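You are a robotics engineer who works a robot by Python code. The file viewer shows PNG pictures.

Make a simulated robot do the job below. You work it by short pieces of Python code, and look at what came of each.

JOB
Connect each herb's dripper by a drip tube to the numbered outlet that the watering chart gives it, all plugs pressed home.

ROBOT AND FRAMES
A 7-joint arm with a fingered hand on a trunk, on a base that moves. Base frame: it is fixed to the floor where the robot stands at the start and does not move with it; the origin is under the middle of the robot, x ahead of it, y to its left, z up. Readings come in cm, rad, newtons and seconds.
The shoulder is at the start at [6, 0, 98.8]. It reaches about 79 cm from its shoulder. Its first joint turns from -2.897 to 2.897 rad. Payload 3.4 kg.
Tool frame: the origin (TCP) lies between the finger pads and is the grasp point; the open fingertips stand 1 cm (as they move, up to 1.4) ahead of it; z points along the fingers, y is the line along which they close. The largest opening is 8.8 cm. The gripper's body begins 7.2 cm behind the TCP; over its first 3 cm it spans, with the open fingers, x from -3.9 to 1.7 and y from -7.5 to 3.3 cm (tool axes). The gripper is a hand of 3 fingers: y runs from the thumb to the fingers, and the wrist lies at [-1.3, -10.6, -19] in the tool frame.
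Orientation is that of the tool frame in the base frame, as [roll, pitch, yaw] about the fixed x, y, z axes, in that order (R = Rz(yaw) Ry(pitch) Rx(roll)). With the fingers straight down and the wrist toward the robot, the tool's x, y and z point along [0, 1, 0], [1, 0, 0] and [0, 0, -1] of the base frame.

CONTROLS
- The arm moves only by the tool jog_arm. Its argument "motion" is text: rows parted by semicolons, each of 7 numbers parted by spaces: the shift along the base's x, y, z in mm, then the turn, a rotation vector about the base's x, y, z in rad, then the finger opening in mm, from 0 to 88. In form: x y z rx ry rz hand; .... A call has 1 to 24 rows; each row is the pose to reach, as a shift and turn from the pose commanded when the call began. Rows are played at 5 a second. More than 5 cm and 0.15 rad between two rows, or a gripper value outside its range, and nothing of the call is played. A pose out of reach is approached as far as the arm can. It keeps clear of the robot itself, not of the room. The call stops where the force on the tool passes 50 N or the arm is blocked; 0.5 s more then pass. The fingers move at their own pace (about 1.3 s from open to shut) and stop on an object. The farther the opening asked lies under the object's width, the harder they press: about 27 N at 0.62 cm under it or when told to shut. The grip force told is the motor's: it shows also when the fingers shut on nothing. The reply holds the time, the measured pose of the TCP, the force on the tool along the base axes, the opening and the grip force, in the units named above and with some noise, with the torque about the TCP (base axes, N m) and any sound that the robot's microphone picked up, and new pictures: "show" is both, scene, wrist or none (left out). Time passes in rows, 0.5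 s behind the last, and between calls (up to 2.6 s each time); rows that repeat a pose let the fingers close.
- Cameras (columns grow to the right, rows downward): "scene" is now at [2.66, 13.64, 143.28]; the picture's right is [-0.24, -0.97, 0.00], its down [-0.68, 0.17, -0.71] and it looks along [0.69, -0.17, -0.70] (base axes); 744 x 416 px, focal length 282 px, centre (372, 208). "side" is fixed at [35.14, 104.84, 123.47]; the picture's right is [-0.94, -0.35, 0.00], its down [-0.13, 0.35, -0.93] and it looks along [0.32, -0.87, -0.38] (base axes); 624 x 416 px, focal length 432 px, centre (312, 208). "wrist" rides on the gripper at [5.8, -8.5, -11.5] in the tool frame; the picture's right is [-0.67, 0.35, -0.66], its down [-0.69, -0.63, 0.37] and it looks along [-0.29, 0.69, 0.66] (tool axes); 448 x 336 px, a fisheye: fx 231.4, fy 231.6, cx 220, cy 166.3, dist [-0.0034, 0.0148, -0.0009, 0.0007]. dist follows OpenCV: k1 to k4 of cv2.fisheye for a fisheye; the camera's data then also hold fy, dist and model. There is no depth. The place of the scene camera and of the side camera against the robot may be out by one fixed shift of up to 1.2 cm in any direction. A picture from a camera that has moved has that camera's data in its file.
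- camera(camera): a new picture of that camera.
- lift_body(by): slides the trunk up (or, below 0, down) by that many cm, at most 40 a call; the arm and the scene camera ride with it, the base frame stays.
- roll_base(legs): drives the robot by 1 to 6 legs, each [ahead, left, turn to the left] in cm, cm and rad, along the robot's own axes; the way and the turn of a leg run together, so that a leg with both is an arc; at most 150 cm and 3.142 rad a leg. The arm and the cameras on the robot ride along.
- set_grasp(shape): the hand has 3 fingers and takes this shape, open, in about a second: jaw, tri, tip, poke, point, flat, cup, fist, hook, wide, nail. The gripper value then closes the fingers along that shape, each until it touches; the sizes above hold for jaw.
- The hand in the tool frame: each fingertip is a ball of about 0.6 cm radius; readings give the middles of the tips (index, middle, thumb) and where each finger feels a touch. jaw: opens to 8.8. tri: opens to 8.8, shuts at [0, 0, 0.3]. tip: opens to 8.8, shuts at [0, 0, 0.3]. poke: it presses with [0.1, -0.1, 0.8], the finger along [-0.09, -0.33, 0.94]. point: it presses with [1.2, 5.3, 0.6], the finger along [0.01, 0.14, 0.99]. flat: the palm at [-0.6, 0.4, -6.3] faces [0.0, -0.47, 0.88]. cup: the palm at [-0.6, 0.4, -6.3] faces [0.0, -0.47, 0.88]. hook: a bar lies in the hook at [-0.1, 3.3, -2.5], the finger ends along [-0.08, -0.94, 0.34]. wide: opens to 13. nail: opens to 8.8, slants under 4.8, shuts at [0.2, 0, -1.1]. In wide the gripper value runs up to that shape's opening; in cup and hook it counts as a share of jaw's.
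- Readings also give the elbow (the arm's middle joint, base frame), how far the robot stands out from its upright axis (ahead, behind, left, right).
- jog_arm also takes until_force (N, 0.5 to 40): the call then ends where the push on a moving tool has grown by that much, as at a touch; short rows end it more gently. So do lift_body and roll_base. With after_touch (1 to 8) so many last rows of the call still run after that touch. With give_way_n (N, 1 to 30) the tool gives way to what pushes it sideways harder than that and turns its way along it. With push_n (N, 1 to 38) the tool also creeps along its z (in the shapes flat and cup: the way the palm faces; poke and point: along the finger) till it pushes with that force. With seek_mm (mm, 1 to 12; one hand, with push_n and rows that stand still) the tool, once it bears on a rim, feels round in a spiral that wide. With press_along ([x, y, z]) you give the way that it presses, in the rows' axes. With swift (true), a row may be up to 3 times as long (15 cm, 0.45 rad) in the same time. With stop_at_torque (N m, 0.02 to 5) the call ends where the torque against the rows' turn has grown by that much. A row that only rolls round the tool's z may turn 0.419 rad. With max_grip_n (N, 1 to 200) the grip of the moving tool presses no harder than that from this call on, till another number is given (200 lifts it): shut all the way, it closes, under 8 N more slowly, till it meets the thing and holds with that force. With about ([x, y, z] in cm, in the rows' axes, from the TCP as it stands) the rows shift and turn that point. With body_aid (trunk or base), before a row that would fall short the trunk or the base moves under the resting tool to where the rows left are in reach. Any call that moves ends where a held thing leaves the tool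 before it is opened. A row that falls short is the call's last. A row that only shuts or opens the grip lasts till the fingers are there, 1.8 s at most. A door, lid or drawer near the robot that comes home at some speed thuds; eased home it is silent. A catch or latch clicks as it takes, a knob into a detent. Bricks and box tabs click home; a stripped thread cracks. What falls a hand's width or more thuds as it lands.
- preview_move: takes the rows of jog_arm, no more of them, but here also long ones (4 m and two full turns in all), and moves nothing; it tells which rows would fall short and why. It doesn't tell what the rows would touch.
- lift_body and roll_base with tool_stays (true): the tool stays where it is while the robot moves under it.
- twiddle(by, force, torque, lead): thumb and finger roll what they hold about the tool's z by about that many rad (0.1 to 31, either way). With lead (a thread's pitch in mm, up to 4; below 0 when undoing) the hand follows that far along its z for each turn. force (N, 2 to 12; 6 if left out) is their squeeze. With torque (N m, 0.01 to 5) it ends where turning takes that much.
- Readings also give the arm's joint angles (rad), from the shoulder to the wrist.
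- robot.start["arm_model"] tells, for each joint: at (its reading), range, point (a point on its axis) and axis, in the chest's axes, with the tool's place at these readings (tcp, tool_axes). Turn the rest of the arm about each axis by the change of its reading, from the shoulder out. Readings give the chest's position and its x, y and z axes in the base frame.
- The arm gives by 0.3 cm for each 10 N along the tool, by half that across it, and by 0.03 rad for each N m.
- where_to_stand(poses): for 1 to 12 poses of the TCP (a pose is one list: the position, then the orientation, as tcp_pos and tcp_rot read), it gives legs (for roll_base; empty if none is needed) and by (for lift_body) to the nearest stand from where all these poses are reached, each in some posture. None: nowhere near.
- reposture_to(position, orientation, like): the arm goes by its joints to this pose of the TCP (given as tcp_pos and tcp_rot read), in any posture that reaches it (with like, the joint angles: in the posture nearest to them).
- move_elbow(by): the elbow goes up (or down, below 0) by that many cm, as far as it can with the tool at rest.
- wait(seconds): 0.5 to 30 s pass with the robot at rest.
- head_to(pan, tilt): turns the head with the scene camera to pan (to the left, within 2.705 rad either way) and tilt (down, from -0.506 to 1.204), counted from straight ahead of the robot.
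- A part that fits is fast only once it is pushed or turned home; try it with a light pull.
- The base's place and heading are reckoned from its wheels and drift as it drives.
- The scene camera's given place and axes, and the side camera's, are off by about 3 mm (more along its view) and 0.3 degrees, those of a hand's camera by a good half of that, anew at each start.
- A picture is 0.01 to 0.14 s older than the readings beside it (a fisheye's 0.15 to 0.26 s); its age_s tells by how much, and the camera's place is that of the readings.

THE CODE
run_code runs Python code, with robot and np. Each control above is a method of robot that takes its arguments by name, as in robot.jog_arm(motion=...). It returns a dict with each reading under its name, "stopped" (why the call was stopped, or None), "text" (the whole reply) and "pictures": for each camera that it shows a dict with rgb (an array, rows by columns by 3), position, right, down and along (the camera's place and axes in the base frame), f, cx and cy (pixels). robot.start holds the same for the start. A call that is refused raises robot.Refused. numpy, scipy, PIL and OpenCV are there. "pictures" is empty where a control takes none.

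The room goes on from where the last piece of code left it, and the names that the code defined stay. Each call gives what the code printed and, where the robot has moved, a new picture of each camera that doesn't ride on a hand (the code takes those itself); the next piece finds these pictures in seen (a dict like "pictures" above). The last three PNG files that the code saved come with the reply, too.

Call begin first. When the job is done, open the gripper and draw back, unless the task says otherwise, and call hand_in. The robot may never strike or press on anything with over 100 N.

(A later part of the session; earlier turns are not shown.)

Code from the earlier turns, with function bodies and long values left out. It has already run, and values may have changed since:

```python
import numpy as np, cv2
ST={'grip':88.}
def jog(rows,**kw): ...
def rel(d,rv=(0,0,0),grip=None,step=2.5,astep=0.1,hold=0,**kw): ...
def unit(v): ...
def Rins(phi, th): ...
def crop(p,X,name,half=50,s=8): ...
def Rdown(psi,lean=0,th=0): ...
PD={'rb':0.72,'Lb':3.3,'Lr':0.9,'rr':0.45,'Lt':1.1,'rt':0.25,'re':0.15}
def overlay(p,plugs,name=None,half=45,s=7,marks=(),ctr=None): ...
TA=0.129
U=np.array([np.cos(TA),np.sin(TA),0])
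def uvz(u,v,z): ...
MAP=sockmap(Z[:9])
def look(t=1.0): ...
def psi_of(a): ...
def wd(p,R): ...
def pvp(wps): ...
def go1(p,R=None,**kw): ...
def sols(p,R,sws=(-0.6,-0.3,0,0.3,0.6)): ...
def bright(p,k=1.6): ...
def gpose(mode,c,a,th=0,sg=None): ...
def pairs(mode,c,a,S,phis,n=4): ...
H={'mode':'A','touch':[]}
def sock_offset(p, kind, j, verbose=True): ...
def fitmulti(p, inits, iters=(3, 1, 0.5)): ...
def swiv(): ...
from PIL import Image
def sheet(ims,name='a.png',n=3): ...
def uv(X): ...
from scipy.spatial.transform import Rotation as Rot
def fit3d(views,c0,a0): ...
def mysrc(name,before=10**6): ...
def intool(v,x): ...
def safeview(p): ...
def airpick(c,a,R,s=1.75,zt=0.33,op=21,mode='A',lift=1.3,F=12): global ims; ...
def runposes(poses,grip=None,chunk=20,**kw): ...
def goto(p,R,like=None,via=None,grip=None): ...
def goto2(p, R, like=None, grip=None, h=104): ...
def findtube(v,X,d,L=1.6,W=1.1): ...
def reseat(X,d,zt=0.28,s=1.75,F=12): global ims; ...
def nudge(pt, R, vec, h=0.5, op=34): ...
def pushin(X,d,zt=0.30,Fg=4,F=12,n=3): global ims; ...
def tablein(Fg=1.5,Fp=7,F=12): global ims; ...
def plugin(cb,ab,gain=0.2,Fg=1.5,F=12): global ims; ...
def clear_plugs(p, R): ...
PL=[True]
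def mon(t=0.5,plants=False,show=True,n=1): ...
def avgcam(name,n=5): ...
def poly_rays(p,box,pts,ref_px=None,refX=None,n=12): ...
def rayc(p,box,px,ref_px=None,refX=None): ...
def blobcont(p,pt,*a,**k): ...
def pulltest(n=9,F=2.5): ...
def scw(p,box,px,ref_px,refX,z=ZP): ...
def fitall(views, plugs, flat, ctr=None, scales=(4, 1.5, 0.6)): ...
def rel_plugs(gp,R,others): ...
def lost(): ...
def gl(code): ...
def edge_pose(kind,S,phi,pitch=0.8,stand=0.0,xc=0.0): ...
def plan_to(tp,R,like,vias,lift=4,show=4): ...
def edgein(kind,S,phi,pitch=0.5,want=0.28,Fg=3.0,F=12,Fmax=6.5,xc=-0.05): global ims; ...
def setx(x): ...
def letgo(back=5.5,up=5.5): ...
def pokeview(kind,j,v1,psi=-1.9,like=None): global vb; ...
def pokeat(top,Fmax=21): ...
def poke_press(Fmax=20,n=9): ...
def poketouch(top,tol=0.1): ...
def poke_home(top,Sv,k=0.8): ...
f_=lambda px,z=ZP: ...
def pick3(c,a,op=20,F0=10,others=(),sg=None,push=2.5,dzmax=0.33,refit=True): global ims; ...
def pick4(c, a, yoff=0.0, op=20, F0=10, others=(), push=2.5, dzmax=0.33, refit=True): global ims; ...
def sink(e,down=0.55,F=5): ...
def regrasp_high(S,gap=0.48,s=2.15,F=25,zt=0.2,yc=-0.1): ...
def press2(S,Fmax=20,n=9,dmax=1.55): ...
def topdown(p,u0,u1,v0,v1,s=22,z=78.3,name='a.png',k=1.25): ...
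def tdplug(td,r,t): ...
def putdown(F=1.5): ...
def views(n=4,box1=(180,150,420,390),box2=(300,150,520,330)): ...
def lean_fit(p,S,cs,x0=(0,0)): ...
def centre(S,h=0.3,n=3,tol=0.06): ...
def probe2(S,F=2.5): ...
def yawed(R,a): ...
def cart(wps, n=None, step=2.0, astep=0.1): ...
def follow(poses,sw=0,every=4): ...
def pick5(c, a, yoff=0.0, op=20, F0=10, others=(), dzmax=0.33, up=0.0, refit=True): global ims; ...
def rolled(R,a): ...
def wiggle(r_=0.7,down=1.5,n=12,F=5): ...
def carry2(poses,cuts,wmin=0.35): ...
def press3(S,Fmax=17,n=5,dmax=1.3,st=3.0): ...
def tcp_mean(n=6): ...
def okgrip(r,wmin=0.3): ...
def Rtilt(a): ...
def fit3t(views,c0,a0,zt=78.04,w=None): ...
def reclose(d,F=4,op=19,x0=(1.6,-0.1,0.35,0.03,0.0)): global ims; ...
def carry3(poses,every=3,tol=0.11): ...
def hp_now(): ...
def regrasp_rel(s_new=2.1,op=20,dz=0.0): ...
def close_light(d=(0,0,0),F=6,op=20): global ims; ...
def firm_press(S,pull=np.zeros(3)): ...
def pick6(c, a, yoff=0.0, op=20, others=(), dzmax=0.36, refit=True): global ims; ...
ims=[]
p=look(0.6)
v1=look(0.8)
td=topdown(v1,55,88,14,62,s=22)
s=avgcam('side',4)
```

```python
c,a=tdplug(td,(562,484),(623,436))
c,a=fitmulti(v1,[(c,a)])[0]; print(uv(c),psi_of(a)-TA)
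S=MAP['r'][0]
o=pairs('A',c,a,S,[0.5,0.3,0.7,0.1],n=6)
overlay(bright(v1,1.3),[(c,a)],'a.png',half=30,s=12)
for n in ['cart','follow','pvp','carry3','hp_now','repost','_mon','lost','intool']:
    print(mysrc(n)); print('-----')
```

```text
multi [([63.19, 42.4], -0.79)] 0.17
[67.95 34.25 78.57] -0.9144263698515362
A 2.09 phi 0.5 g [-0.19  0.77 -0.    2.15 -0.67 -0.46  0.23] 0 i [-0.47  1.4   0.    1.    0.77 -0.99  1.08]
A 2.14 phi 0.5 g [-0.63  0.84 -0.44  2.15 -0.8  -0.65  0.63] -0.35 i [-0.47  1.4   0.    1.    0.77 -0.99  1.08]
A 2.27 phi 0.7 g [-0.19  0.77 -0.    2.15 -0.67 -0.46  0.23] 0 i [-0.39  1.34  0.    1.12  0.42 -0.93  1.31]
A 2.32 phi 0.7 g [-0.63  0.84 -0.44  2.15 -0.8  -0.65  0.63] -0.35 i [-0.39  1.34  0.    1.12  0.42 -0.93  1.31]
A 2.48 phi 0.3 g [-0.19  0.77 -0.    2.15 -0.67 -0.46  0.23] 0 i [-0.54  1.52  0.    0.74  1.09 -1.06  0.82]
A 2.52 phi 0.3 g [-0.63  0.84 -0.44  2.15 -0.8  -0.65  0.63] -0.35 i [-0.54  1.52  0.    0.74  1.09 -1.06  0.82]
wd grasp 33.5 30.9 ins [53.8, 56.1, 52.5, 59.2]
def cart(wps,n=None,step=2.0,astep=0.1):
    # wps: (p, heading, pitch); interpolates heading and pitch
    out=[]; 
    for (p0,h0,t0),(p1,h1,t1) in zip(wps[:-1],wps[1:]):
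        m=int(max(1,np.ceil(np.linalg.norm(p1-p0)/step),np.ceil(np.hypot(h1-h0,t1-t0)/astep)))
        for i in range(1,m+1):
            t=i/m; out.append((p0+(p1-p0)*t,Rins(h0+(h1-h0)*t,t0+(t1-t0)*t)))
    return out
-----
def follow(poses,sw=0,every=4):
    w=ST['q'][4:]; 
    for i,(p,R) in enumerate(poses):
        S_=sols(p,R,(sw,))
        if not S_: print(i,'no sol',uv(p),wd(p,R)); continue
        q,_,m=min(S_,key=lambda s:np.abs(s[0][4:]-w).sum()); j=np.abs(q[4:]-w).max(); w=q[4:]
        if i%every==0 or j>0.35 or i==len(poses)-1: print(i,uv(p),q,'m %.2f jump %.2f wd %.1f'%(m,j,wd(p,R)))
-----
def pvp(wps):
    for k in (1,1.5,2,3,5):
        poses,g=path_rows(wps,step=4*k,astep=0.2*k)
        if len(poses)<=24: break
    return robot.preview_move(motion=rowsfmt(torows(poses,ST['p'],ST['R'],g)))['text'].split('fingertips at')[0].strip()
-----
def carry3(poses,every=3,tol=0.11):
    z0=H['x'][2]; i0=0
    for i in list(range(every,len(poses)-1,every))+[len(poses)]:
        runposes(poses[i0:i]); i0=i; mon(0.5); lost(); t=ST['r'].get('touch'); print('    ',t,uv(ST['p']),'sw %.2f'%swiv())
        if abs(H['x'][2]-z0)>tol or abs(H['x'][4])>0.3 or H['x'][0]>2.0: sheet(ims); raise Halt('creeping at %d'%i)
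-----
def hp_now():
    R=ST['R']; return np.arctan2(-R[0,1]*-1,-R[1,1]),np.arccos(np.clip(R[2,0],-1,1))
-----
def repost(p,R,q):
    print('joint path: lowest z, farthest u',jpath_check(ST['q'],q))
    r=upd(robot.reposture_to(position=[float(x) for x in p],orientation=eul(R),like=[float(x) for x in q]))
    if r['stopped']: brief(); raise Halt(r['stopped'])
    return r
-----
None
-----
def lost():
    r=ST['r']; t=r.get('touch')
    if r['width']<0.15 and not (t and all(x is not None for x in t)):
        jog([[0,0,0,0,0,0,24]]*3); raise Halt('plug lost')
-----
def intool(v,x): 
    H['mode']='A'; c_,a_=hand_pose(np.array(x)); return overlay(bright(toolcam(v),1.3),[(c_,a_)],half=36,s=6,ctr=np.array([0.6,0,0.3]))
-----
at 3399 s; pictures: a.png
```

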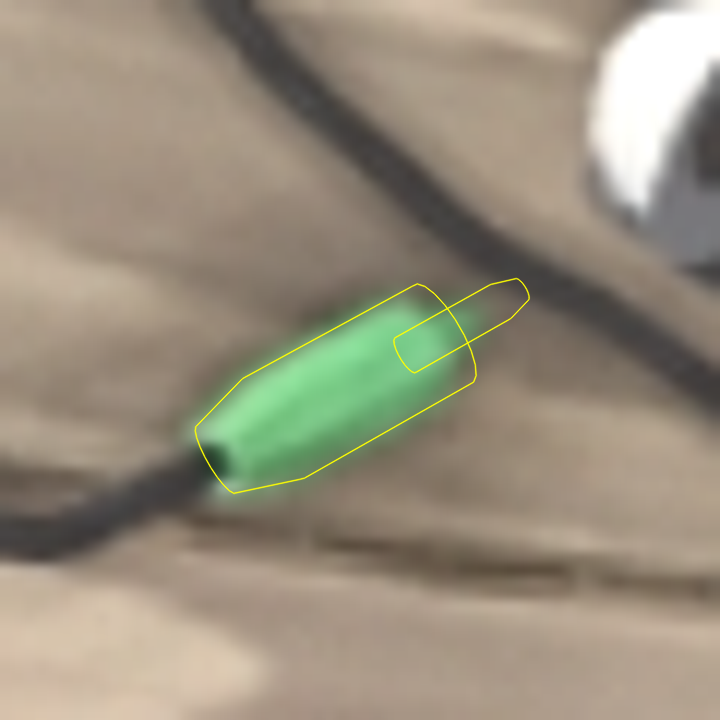

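```python
for n in ['fit3d','fit3t','Rtilt','Rg','Rgrasp','Rins','hand_pose','runposes','putdown','goto','go']:
    print(mysrc(n)); print('-----')
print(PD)
```

```text
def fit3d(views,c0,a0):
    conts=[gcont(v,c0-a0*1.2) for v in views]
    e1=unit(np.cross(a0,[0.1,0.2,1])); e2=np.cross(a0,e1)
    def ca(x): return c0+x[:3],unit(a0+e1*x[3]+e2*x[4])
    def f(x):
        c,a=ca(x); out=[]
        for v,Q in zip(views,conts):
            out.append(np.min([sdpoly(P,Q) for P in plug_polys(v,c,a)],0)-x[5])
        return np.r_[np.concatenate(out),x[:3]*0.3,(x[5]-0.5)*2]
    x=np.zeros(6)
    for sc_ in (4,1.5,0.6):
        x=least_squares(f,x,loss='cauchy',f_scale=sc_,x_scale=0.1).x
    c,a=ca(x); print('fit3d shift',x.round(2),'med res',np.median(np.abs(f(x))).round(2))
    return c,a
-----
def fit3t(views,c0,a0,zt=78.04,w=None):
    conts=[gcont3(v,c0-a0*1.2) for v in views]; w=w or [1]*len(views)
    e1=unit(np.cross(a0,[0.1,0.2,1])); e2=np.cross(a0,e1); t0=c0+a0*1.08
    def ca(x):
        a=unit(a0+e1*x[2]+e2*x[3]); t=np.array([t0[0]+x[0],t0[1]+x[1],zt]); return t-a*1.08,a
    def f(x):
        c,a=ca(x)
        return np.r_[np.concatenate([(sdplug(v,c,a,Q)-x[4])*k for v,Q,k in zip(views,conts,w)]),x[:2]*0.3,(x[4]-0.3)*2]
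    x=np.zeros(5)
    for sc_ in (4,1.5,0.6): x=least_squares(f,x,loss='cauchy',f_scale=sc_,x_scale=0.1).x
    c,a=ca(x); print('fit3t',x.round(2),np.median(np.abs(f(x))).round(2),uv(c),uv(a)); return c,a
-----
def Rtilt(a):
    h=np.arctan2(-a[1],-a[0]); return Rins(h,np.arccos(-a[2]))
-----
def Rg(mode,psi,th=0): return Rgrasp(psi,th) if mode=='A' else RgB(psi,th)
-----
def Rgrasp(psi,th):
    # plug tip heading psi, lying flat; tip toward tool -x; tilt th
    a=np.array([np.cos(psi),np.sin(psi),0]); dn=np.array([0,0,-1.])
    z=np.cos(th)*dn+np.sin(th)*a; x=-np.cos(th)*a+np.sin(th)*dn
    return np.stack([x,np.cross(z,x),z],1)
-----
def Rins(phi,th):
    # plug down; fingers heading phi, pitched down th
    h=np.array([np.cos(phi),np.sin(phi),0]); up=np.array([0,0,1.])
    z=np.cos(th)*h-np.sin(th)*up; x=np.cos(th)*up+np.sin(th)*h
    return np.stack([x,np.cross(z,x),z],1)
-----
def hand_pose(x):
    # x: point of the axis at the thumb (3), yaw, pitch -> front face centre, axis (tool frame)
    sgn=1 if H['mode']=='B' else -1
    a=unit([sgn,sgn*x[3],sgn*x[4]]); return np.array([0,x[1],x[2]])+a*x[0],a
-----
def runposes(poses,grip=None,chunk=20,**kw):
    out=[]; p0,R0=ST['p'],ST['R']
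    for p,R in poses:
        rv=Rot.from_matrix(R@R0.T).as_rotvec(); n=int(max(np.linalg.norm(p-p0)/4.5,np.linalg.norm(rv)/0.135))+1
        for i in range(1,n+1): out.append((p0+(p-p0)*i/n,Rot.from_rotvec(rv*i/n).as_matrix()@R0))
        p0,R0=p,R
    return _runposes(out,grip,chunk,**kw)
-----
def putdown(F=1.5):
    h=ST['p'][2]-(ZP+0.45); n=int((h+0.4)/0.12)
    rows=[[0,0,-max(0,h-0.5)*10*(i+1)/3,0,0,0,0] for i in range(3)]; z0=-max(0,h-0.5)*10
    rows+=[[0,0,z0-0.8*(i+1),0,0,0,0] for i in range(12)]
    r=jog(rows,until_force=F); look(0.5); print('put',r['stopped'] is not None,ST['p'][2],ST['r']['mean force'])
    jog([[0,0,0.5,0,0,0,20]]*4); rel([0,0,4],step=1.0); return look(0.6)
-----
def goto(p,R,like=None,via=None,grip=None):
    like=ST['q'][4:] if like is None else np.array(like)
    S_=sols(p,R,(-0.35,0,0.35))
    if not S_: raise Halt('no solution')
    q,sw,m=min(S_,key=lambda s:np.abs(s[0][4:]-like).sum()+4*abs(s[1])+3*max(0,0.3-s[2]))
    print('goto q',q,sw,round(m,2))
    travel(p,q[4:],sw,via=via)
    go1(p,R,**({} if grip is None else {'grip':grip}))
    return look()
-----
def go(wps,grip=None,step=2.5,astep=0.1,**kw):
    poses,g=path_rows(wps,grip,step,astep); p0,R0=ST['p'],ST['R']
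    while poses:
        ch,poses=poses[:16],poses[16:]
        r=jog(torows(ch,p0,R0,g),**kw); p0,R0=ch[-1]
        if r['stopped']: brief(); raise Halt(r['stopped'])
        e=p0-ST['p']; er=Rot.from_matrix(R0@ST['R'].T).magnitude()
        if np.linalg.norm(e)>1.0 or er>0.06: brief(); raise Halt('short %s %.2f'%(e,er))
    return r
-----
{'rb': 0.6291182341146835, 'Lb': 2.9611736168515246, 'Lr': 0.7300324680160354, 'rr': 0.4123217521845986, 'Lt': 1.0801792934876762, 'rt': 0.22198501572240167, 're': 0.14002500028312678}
at 3399 s; pictures: none, as the robot has not moved
```

```python
gp,R=gpose('A',c,a)
hp=gp+a*1.0+[0,0,5.5]
v2=goto2(hp,R,like=(-0.67,-0.46,0.23),grip=22); v2=look(0.8)
print(ST['q'],swiv())
a0=unit(a+[0,0,-0.25])
c3,a3=fit3d([v1,v2],c+[0,0,-0.1],a0); print(uv(c3),uv(a3))
c4,a4=fit3t([v1,v2],c+[0,0,-0.1],a0)
s=avgcam('side',5)
sheet([overlay(bright(v,1.3),[(c3,a3)],half=h,s=8) for v,h in ((v1,30),(v2,45),(s,20))],n=3)
```

```text
joint path: lowest z, farthest u (np.float64(103.0), np.float64(85.3))
q [-0.3   0.57 -0.14  2.21 -0.99 -0.41  0.59]
[-0.3   0.57 -0.14  2.21 -0.99 -0.41  0.59] -0.07668384278161577
fit3d shift [-0.27  0.3   0.05  0.05  0.15  0.  ] med res 0.17
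[67.73 34.57 78.52] [ 0.5  -0.78 -0.37]
fit3t [-0.34  0.29  0.04  0.17  0.06] 0.17 [67.75 34.58 78.46] [ 0.5  -0.77 -0.39]
at 3407 s; pictures: scene, side, a.png
```

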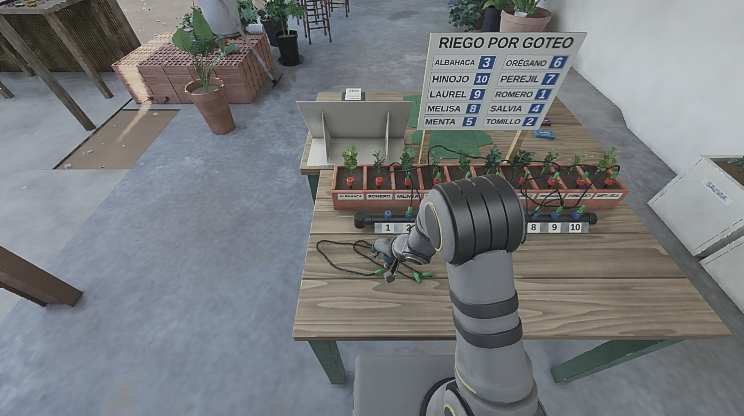

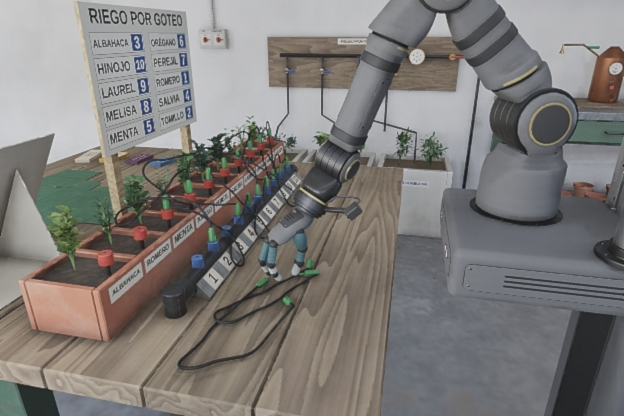

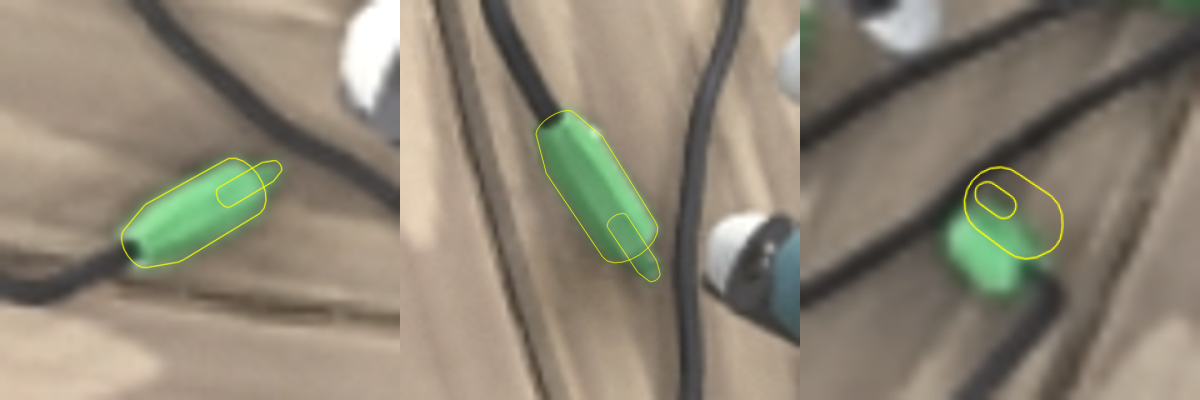

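```python
c,a=(c3+c4)/2,unit(a3+a4)
R=Rtilt(a); gp=c-a*1.62-R@np.array([0,-0.08,0.3]); print(uv(gp),[ (s_[0],s_[2]) for s_ in sols(gp,R,(0,))],wd(gp,R))
print(pvp([(gp-R[:,2]*2.0,R),(gp,R)]))
```

```text
[67.05 35.79 79.38] [(array([-0.02,  0.86,  0.  ,  2.01,  1.81,  0.63, -2.14]), np.float64(0.5584620865853012)), (array([-0.02,  0.86,  0.  ,  2.01, -1.33, -0.63,  1.  ]), np.float64(0.5584620865853012))] 36.70727669521699
every row is in reach
at 3407 s; pictures: scene, side
```

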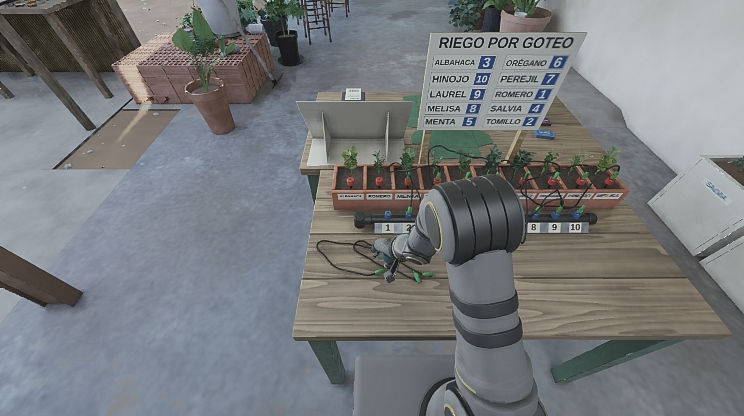

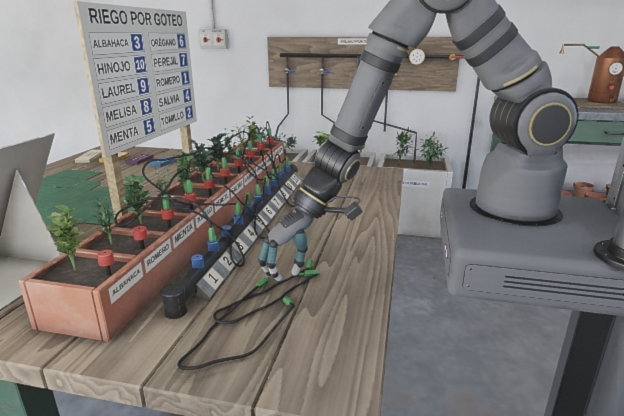

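```python
go1(gp-R[:,2]*1.8,R,grip=20,step=1.5); v3=look(0.8)
c5,a5=fit3t([v1,v2,v3],c,a,w=[0.5,1,1]); 
im1=overlay(bright(v3,1.3),[(c5,a5)],half=45,s=6)
c,a=c5,a5
R=Rtilt(a); gp=c-a*1.62-R@np.array([0,-0.08,0.3])
d=gp-ST['p']; rv=Rot.from_matrix(R@ST['R'].T).as_rotvec(); e=d+R[:,2]*-1.5
r=jog([[*(e*10),*rv,20]]*2+[[*((e+R[:,2]*0.15*(i+1))*10),*rv,20] for i in range(10)],until_force=2.5); print(r['stopped'],r.get('touch'))
v4=look(0.8); print((c-v4['tp'])@v4['tR'],a@v4['tR'],ST['r']['mean force'],ST['r'].get('touch'))
im2=overlay(bright(v4,1.3),[(c,a)],half=45,s=6); im3=intool(v4,[1.62,-0.1,0.3,0.03,0])
sheet([im1,im2,im3])
```

```text
fit3t [ 0.05 -0.04  0.01 -0.02 -0.17] 0.3 [67.78 34.54 78.43] [ 0.5  -0.79 -0.36]
None None
[-1.64 -0.08  0.33] [-1. -0. -0.] [0.0, -0.29, 0.2] None
at 3413 s; pictures: scene, side, a.png
```

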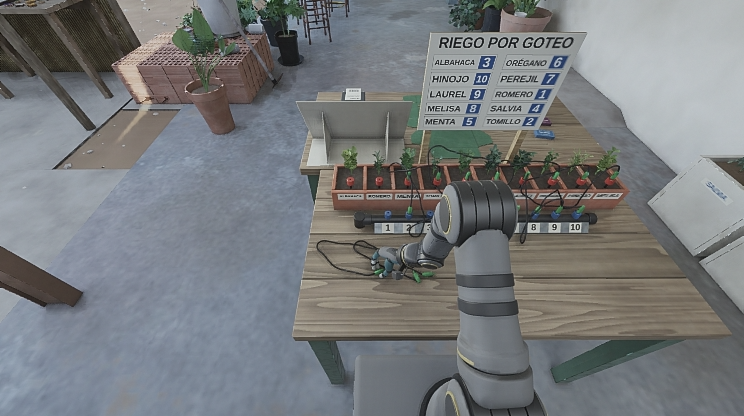

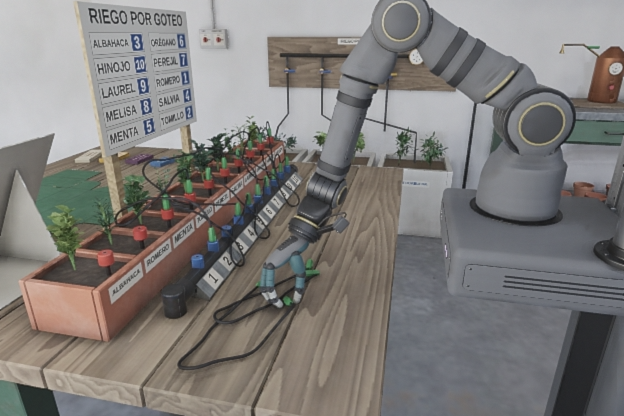

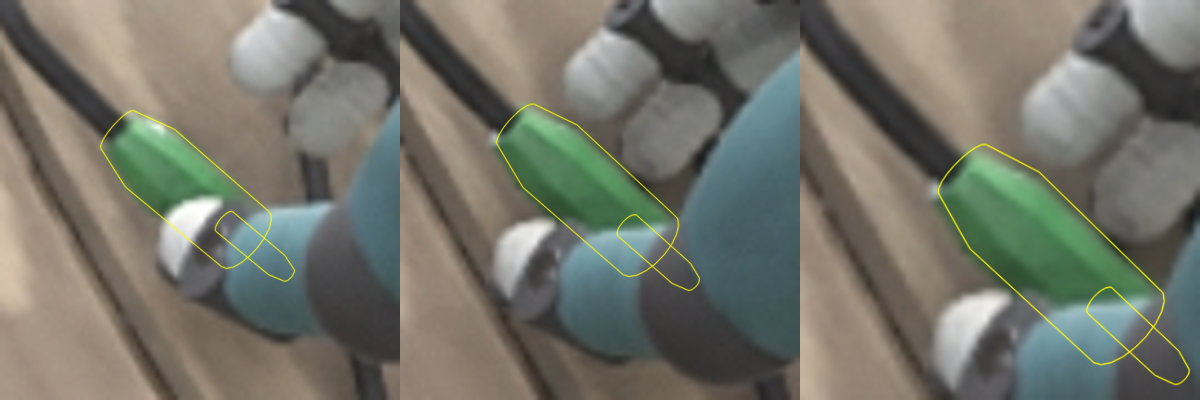

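```python
r=jog([[0]*7]*5,max_grip_n=4); print('shut',r['width'],r['grip_force'],r.get('touch'))
H.update(mode='A',touch=[],x=np.array([1.62,-0.1,0.33,0.03,0.0]),snap=False); ims=[]
for i in range(2): mon(0.8,n=2); print(ST['r'].get('touch'),ST['r']['mean force'])
sheet(ims,n=2)
```

```text
shut 0.94 3.6 [[0.53, 0.47, 0.37], [-1.04, 0.58, 0.53], [0.0, -0.72, 0.29]]
t 3416 w 0.94 g 3.9 x [ 1.81 -0.06  0.32 -0.01 -0.03  0.3 ] tip [-2.89 -0.03  0.41] (0.17, 55, np.float64(-0.07), np.float64(-0.08)) 
[[0.51, 0.44, 0.34], [-1.11, 0.58, 0.42], [-0.08, -0.67, 0.3]] [0.39, 0.05, 0.6]
t 3417 w 0.94 g 3.9 x [ 1.82 -0.05  0.33 -0.01 -0.04  0.27] tip [-2.9  -0.02  0.44] (0.19, 55, np.float64(-0.06), np.float64(-0.06)) 
[[0.54, 0.52, 0.3], [-1.03, 0.6, 0.47], [0.02, -0.67, 0.31]] [0.19, 0.2, 0.44]
at 3417 s; pictures: scene, side, a.png
```

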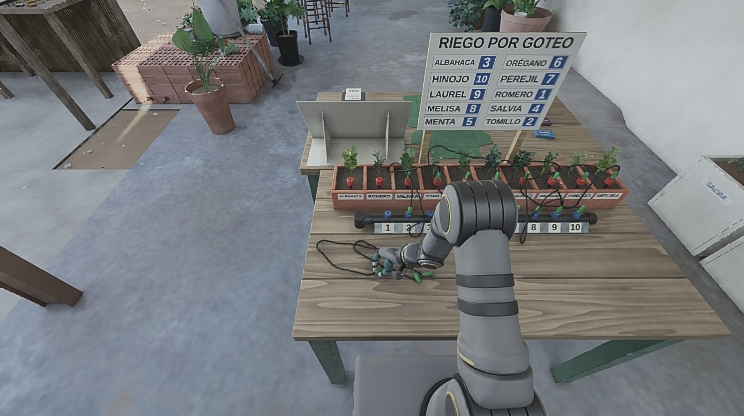

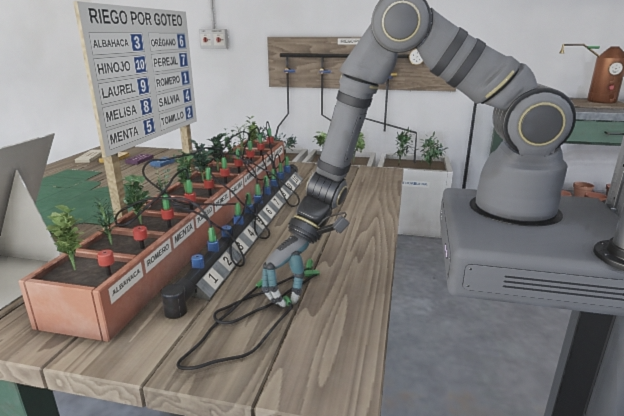

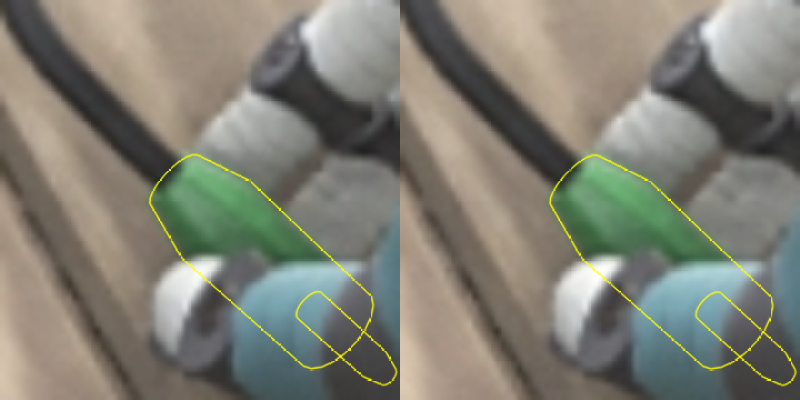

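```python
reclose([-0.3,0,0.0],F=4,op=18,x0=(1.55,-0.08,0.32,0.0,-0.02)); sheet(ims,n=3)
```

```text
shut 0.95 3.8 [[0.45, 0.46, 0.32], [-1.17, 0.72, 0.73], [-0.07, -0.62, 0.3]]
t 3422 w 0.95 g 4.3 x [ 1.55 -0.05  0.33 -0.03 -0.01  0.24] tip [-2.63  0.02  0.36] (0.11, 54, np.float64(-0.07), np.float64(-0.11)) 
[[0.48, 0.5, 0.27], [-1.22, 0.73, 0.66], [0.05, -0.68, 0.35]] [0.32, 0.27, 3.05]
t 3424 w 0.95 g 4.0 x [ 1.54 -0.05  0.33 -0.04 -0.04  0.27] tip [-2.62  0.04  0.43] (0.09, 52, np.float64(-0.07), np.float64(-0.12)) 
[[0.52, 0.51, 0.32], [-1.18, 0.8, 0.75], [0.06, -0.7, 0.33]] [0.49, 0.1, 3.14]
at 3424 s; pictures: scene, side, a.png
```

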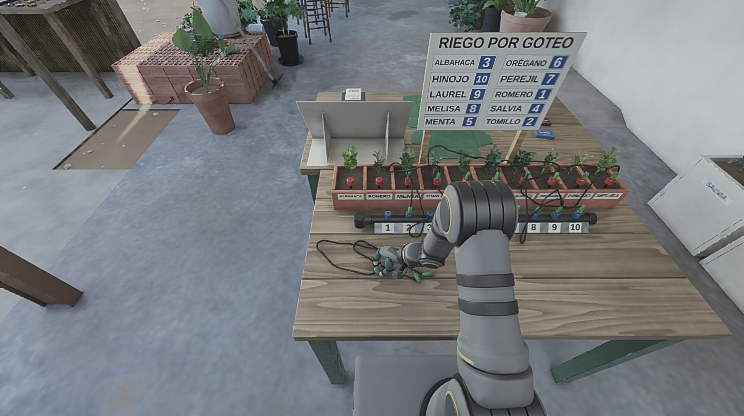

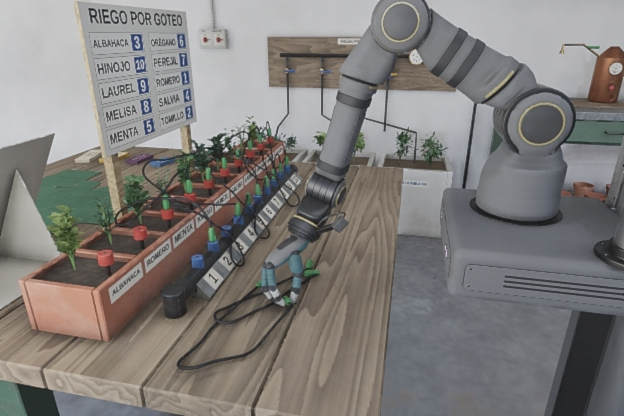

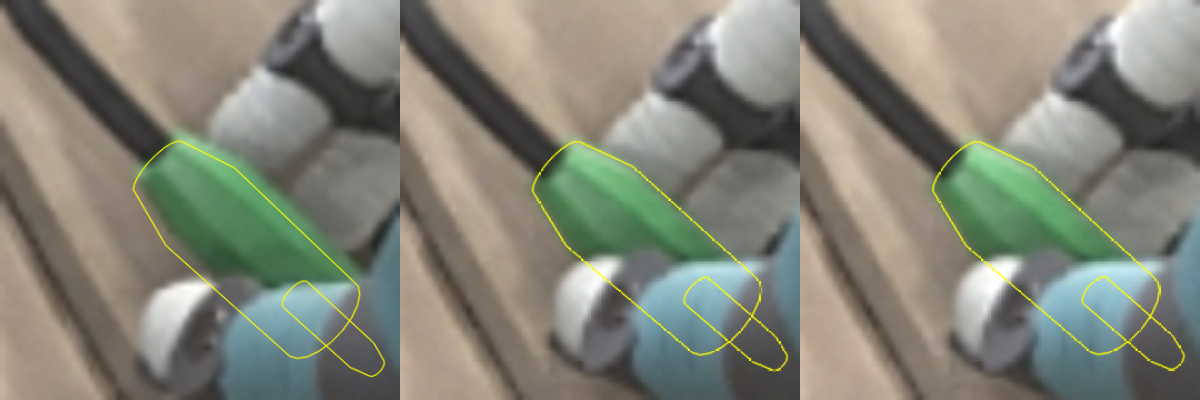

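```python
r=jog([[0,0,1.0,0,0,0,0],[0,0,2.0,0,0,0,0],[0,0,2.0,0,0,0,0]]); mon(0.5,n=2); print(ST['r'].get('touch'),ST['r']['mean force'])
r=jog([[0]*7]*3,max_grip_n=9); mon(0.5,n=2); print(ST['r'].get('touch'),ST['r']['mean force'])
sheet(ims[-2:],n=2)
for n in ['ins_pose','Ri_','sock_offset','probe2','centre','sink','wiggle','tipw','setx']:
    print(mysrc(n)); print('-----')
print(hp_now())
```

```text
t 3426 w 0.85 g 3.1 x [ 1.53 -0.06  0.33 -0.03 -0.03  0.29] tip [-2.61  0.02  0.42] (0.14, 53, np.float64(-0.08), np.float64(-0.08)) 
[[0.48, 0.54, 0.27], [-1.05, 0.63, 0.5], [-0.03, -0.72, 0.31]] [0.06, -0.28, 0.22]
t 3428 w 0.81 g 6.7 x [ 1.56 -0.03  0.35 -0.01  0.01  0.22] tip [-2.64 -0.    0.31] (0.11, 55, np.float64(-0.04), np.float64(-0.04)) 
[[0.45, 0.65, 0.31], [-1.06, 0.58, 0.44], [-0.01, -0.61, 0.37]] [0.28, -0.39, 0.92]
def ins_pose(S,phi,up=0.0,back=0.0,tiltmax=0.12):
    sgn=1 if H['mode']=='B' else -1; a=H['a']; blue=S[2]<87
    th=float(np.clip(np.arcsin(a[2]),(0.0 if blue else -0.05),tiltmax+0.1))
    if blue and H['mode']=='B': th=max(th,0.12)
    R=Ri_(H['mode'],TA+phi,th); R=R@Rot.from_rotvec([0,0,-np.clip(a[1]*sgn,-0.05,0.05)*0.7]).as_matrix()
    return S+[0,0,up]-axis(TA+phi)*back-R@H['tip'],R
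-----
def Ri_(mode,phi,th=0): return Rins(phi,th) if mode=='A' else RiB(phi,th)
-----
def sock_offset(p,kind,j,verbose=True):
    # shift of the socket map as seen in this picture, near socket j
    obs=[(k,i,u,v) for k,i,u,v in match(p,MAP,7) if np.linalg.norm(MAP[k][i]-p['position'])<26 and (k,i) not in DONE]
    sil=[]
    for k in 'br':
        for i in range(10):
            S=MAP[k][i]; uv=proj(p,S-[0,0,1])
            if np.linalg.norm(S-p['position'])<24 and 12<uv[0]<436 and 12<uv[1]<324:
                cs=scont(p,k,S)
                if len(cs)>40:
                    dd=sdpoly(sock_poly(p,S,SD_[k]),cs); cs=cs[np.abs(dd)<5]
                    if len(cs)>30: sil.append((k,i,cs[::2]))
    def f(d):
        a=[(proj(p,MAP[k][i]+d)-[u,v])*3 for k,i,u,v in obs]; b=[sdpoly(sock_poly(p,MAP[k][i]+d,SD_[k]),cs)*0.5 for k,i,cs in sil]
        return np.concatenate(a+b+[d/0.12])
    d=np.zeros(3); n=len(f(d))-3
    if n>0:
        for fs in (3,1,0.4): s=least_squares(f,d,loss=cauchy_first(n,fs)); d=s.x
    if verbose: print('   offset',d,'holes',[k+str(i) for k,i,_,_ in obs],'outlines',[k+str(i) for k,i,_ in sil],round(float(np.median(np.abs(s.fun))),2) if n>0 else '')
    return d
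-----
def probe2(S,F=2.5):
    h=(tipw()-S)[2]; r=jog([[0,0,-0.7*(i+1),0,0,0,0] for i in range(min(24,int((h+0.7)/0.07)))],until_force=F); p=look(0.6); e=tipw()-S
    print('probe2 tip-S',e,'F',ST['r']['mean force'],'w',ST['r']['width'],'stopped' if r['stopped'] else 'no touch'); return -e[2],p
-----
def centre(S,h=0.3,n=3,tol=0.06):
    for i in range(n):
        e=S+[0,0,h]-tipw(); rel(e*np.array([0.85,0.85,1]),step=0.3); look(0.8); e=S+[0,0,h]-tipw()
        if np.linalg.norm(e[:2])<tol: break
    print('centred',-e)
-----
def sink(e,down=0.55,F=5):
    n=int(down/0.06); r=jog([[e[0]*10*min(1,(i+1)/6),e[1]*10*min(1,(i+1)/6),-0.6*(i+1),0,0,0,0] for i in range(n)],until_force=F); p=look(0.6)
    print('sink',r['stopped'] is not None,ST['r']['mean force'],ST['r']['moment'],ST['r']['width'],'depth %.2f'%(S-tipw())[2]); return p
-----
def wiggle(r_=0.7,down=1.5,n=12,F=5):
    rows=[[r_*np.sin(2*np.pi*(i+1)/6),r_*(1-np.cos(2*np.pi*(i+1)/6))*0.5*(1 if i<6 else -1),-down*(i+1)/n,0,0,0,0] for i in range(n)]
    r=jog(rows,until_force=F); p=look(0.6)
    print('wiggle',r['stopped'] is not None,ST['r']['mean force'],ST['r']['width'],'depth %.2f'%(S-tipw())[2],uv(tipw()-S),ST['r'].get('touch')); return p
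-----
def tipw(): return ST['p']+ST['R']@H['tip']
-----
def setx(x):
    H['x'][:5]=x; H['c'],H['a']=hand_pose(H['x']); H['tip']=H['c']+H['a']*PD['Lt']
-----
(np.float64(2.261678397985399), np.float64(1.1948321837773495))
at 3427 s; pictures: scene, side, a.png
```

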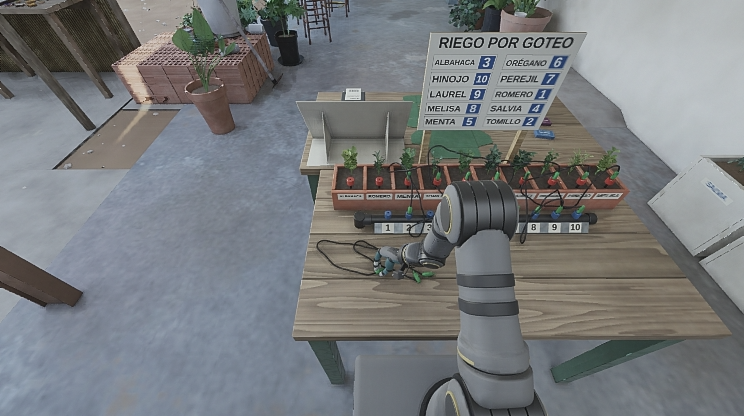

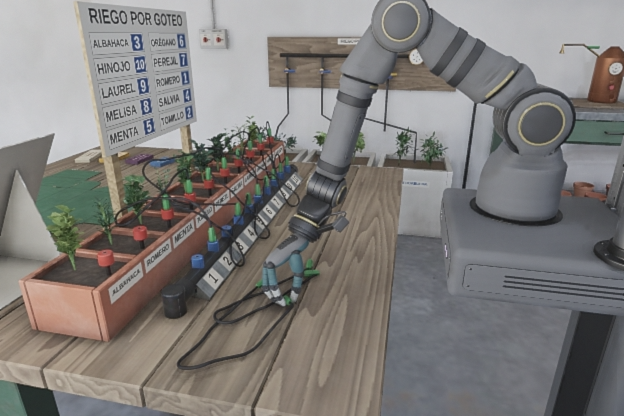

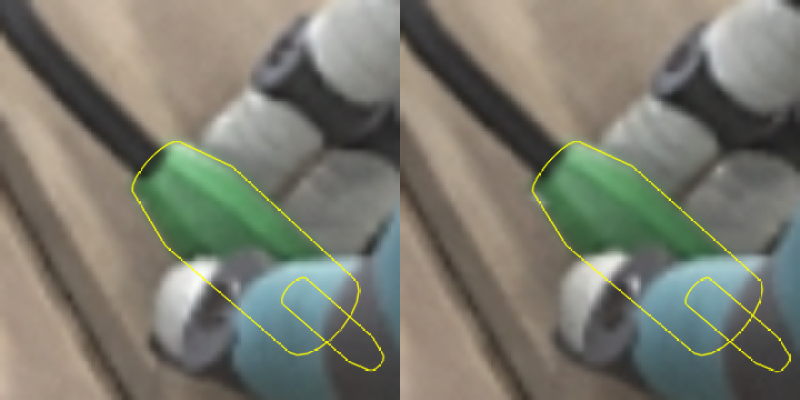

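```python
h0,t0=hp_now(); S=MAP['r'][0].copy(); print(uv(S))
p0=ST['p'].copy()
wps=[(p0,h0,t0),(p0+[0,0,2.0],h0,t0),(uvz(69,38,85),1.8,1.1),(uvz(73,41,89),1.2,0.8),(uvz(80,43,94),0.75,0.35),(uvz(88,43.5,95.5),0.62,0.05),(uvz(93,44.0,95.5),0.62,0.0)]
poses=cart(wps); print(len(poses)); follow(poses,every=2)
print(pvp([(p_,Rins(h_,t_)) for p_,h_,t_ in wps[1:]]))
```

```text
[95.31 44.85 90.48]
28
0 [67.25 35.51 81.28] [-0.02  0.79  0.    2.04 -1.37 -0.62  1.04] m 0.52 jump 0.06 wd 35.9
2 [67.95 36.51 82.77] [-0.06  0.73  0.    2.11 -1.14 -0.58  1.04] m 0.45 jump 0.12 wd 34.4
4 [68.65 37.5  84.26] [-0.12  0.67 -0.    2.17 -0.87 -0.54  1.01] m 0.39 jump 0.14 wd 32.9
6 [69.57 38.43 85.57] [-0.18  0.63 -0.    2.21 -0.61 -0.54  0.99] m 0.35 jump 0.11 wd 32.1
8 [70.71 39.29 86.71] [-0.23  0.62 -0.    2.23 -0.37 -0.57  0.99] m 0.34 jump 0.12 wd 31.6
10 [71.86 40.14 87.86] [-0.3   0.61 -0.    2.24 -0.11 -0.61  0.98] m 0.32 jump 0.13 wd 31.3
12 [73. 41. 89.] [-0.38  0.61 -0.    2.24  0.17 -0.67  0.96] m 0.33 jump 0.14 wd 31.5
14 [75.   41.57 90.43] [-0.42  0.64 -0.    2.2   0.3  -0.76  1.02] m 0.37 jump 0.07 wd 32.4
16 [77.   42.14 91.86] [-0.47  0.69 -0.    2.14  0.46 -0.86  1.07] m 0.43 jump 0.08 wd 33.8
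18 [79.   42.71 93.29] [-0.53  0.75 -0.    2.05  0.62 -0.95  1.1 ] m 0.52 jump 0.08 wd 35.8
20 [81.6 43.1 94.3] [-0.55  0.84 -0.    1.92  0.71 -1.03  1.14] m 0.65 jump 0.03 wd 38.6
22 [84.8 43.3 94.9] [-0.54  0.95 -0.    1.75  0.73 -1.09  1.18] m 0.81 jump 0.03 wd 42.0
24 [88.  43.5 95.5] [-0.52  1.07 -0.    1.55  0.75 -1.14  1.2 ] m 0.87 jump 0.02 wd 45.7
26 [91.33 43.83 95.5 ] [-0.49  1.17  0.    1.36  0.74 -1.08  1.16] m 0.89 jump 0.03 wd 48.8
27 [93.  44.  95.5] [-0.48  1.23  0.    1.25  0.74 -1.05  1.14] m 0.83 jump 0.03 wd 50.4
every row is in reach
at 3427 s; pictures: scene, side
```

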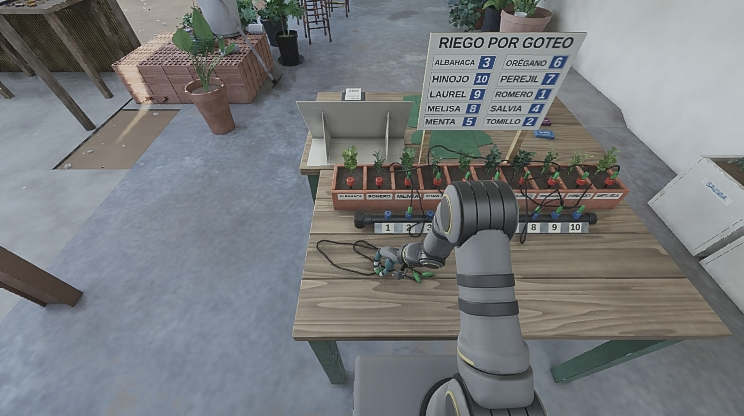

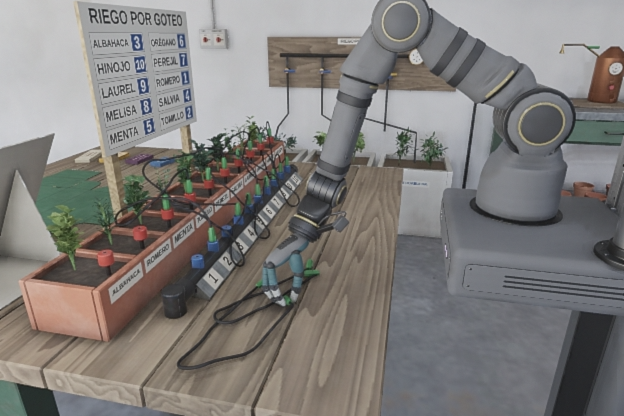

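```python
ims=[]
runposes(poses[:1]); mon(0.5); lost(); print(ST['r'].get('touch'))
carry3(poses[1:19],every=6,tol=0.1)
sheet(ims,n=4)
```

```text
t 3429 w 0.81 g 6.4 x [ 1.58 -0.03  0.36 -0.01  0.02  0.24] tip [-2.66  0.01  0.32] (0.1, 55, np.float64(-0.03), np.float64(-0.04)) 
[[0.45, 0.52, 0.29], [-0.87, 0.61, 0.33], [-0.07, -0.54, 0.25]]
t 3431 w 0.80 g 6.4 x [ 1.56 -0.02  0.4  -0.01  0.09  0.13] tip [-2.63  0.01  0.16] (0.12, 55, np.float64(-0.02), np.float64(-0.03)) 
     [[0.53, 0.65, 0.35], [-0.91, 0.63, 0.34], [-0.07, -0.62, 0.29]] [69.8  38.48 85.46] sw -0.02
t 3434 w 0.72 g 6.4 x [ 1.57 -0.02  0.44 -0.    0.15  0.25] tip [-2.62 -0.01  0.06] (0.15, 56, np.float64(-0.02), np.float64(-0.02)) 
     [[0.57, 0.58, 0.26], [-0.83, 0.6, 0.32], [-0.06, -0.62, 0.26]] [73.01 41.12 89.07] sw -0.03
t 3436 w 0.84 g 6.5 x [1.53 0.   0.43 0.01 0.18 0.17] tip [-2.57 -0.03 -0.04] (0.12, 55, np.float64(0.0), np.float64(0.0)) 
     [[0.63, 0.68, 0.37], [-0.83, 0.59, 0.32], [0.1, -0.54, 0.33]] [78.87 42.57 93.22] sw 0.01
at 3436 s; pictures: scene, side, a.png
```

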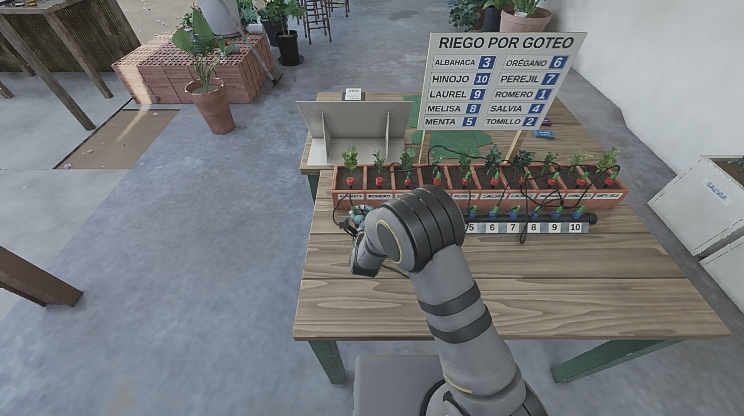

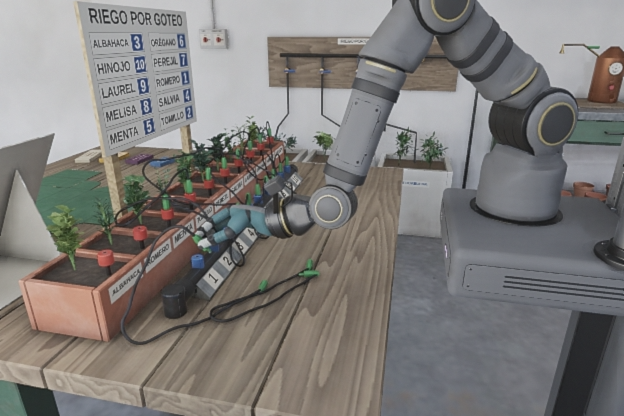

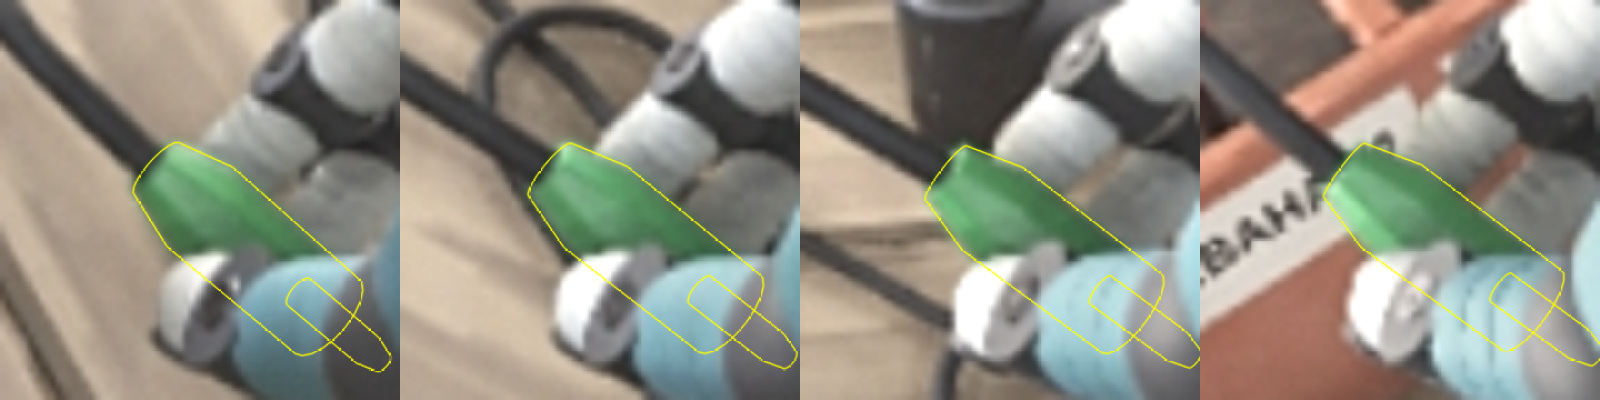

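```python
ims=[]; xk=H['x'][:5].copy()
runposes(poses[19:]); PL[0]=True; p=mon(0.5); lost(); print(ST['r'].get('touch'),uv(ST['p']))
p=ST['w']; d=sock_offset(p,'r',0)
ims.append(intool(p,xk)); ims.append(overlay(bright(p,1.3),[],half=70,s=4,ctr=MAP['r'][0]+[0,0,2],marks=[MAP['r'][0]+d]))
sheet(ims,n=3)
```

```text
t 3442 w 0.68 g 7.8 x [ 1.66  0.06 -0.02  0.   -0.01  0.12] tip [-2.74  0.06  0.02] (2.39, 12, np.float64(0.03), np.float64(-0.04)) 
[[0.17, 0.46, 0.58], [-0.78, 0.72, 0.21], [-0.17, -0.32, 0.28]] [92.86 44.01 95.63]
   offset [-0.05  0.05 -0.04] holes ['r0'] outlines ['b0', 'r0', 'r1'] 0.42
at 3442 s; pictures: scene, side, a.png
```

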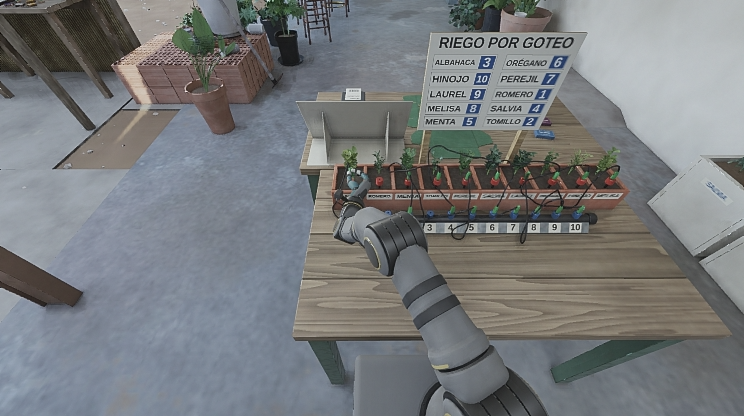

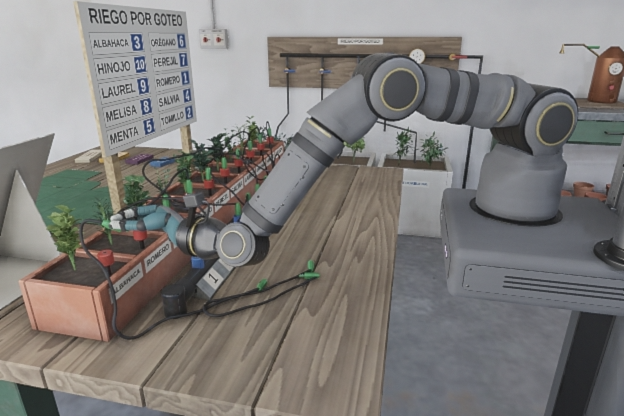

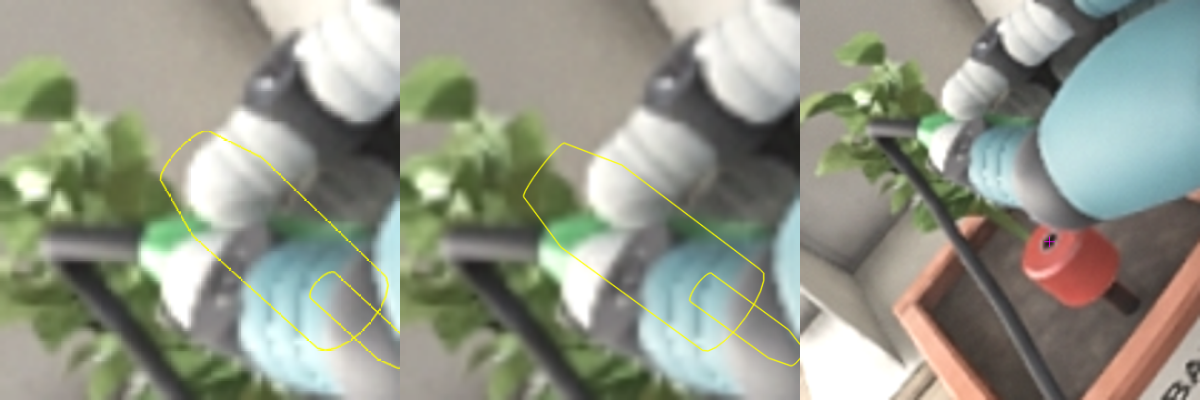

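```python
back=cart([(ST['p'].copy(),0.62,0.0),(uvz(87,43.5,95),0.62,0.05),(uvz(78,43,92),0.8,0.45),(uvz(70,43,86),1.3,0.9),(uvz(66,43,82.5),1.7,1.15)],step=3.5,astep=0.13)
print(len(back)); runposes(back); PL[0]=False; p=look(0.5); print(ST['r']['width'],ST['r'].get('touch'),ST['r']['mean force'],ST['r'].get('sound'))
Image.fromarray(np.asarray(bright(p,1.3)['rgb'])).resize((896,672),Image.BICUBIC).save('a.png')
s=avgcam('side',3); crop(s,uvz(70,44,80),'b.png',80,6)
```

```text
16
0.55 [[0.07, 0.36, 0.62], [-0.74, 0.64, 0.38], [-0.32, -0.38, 0.18]] [0.19, 0.15, -0.04] None
at 3446 s; pictures: scene, side, a.png, b.png
```

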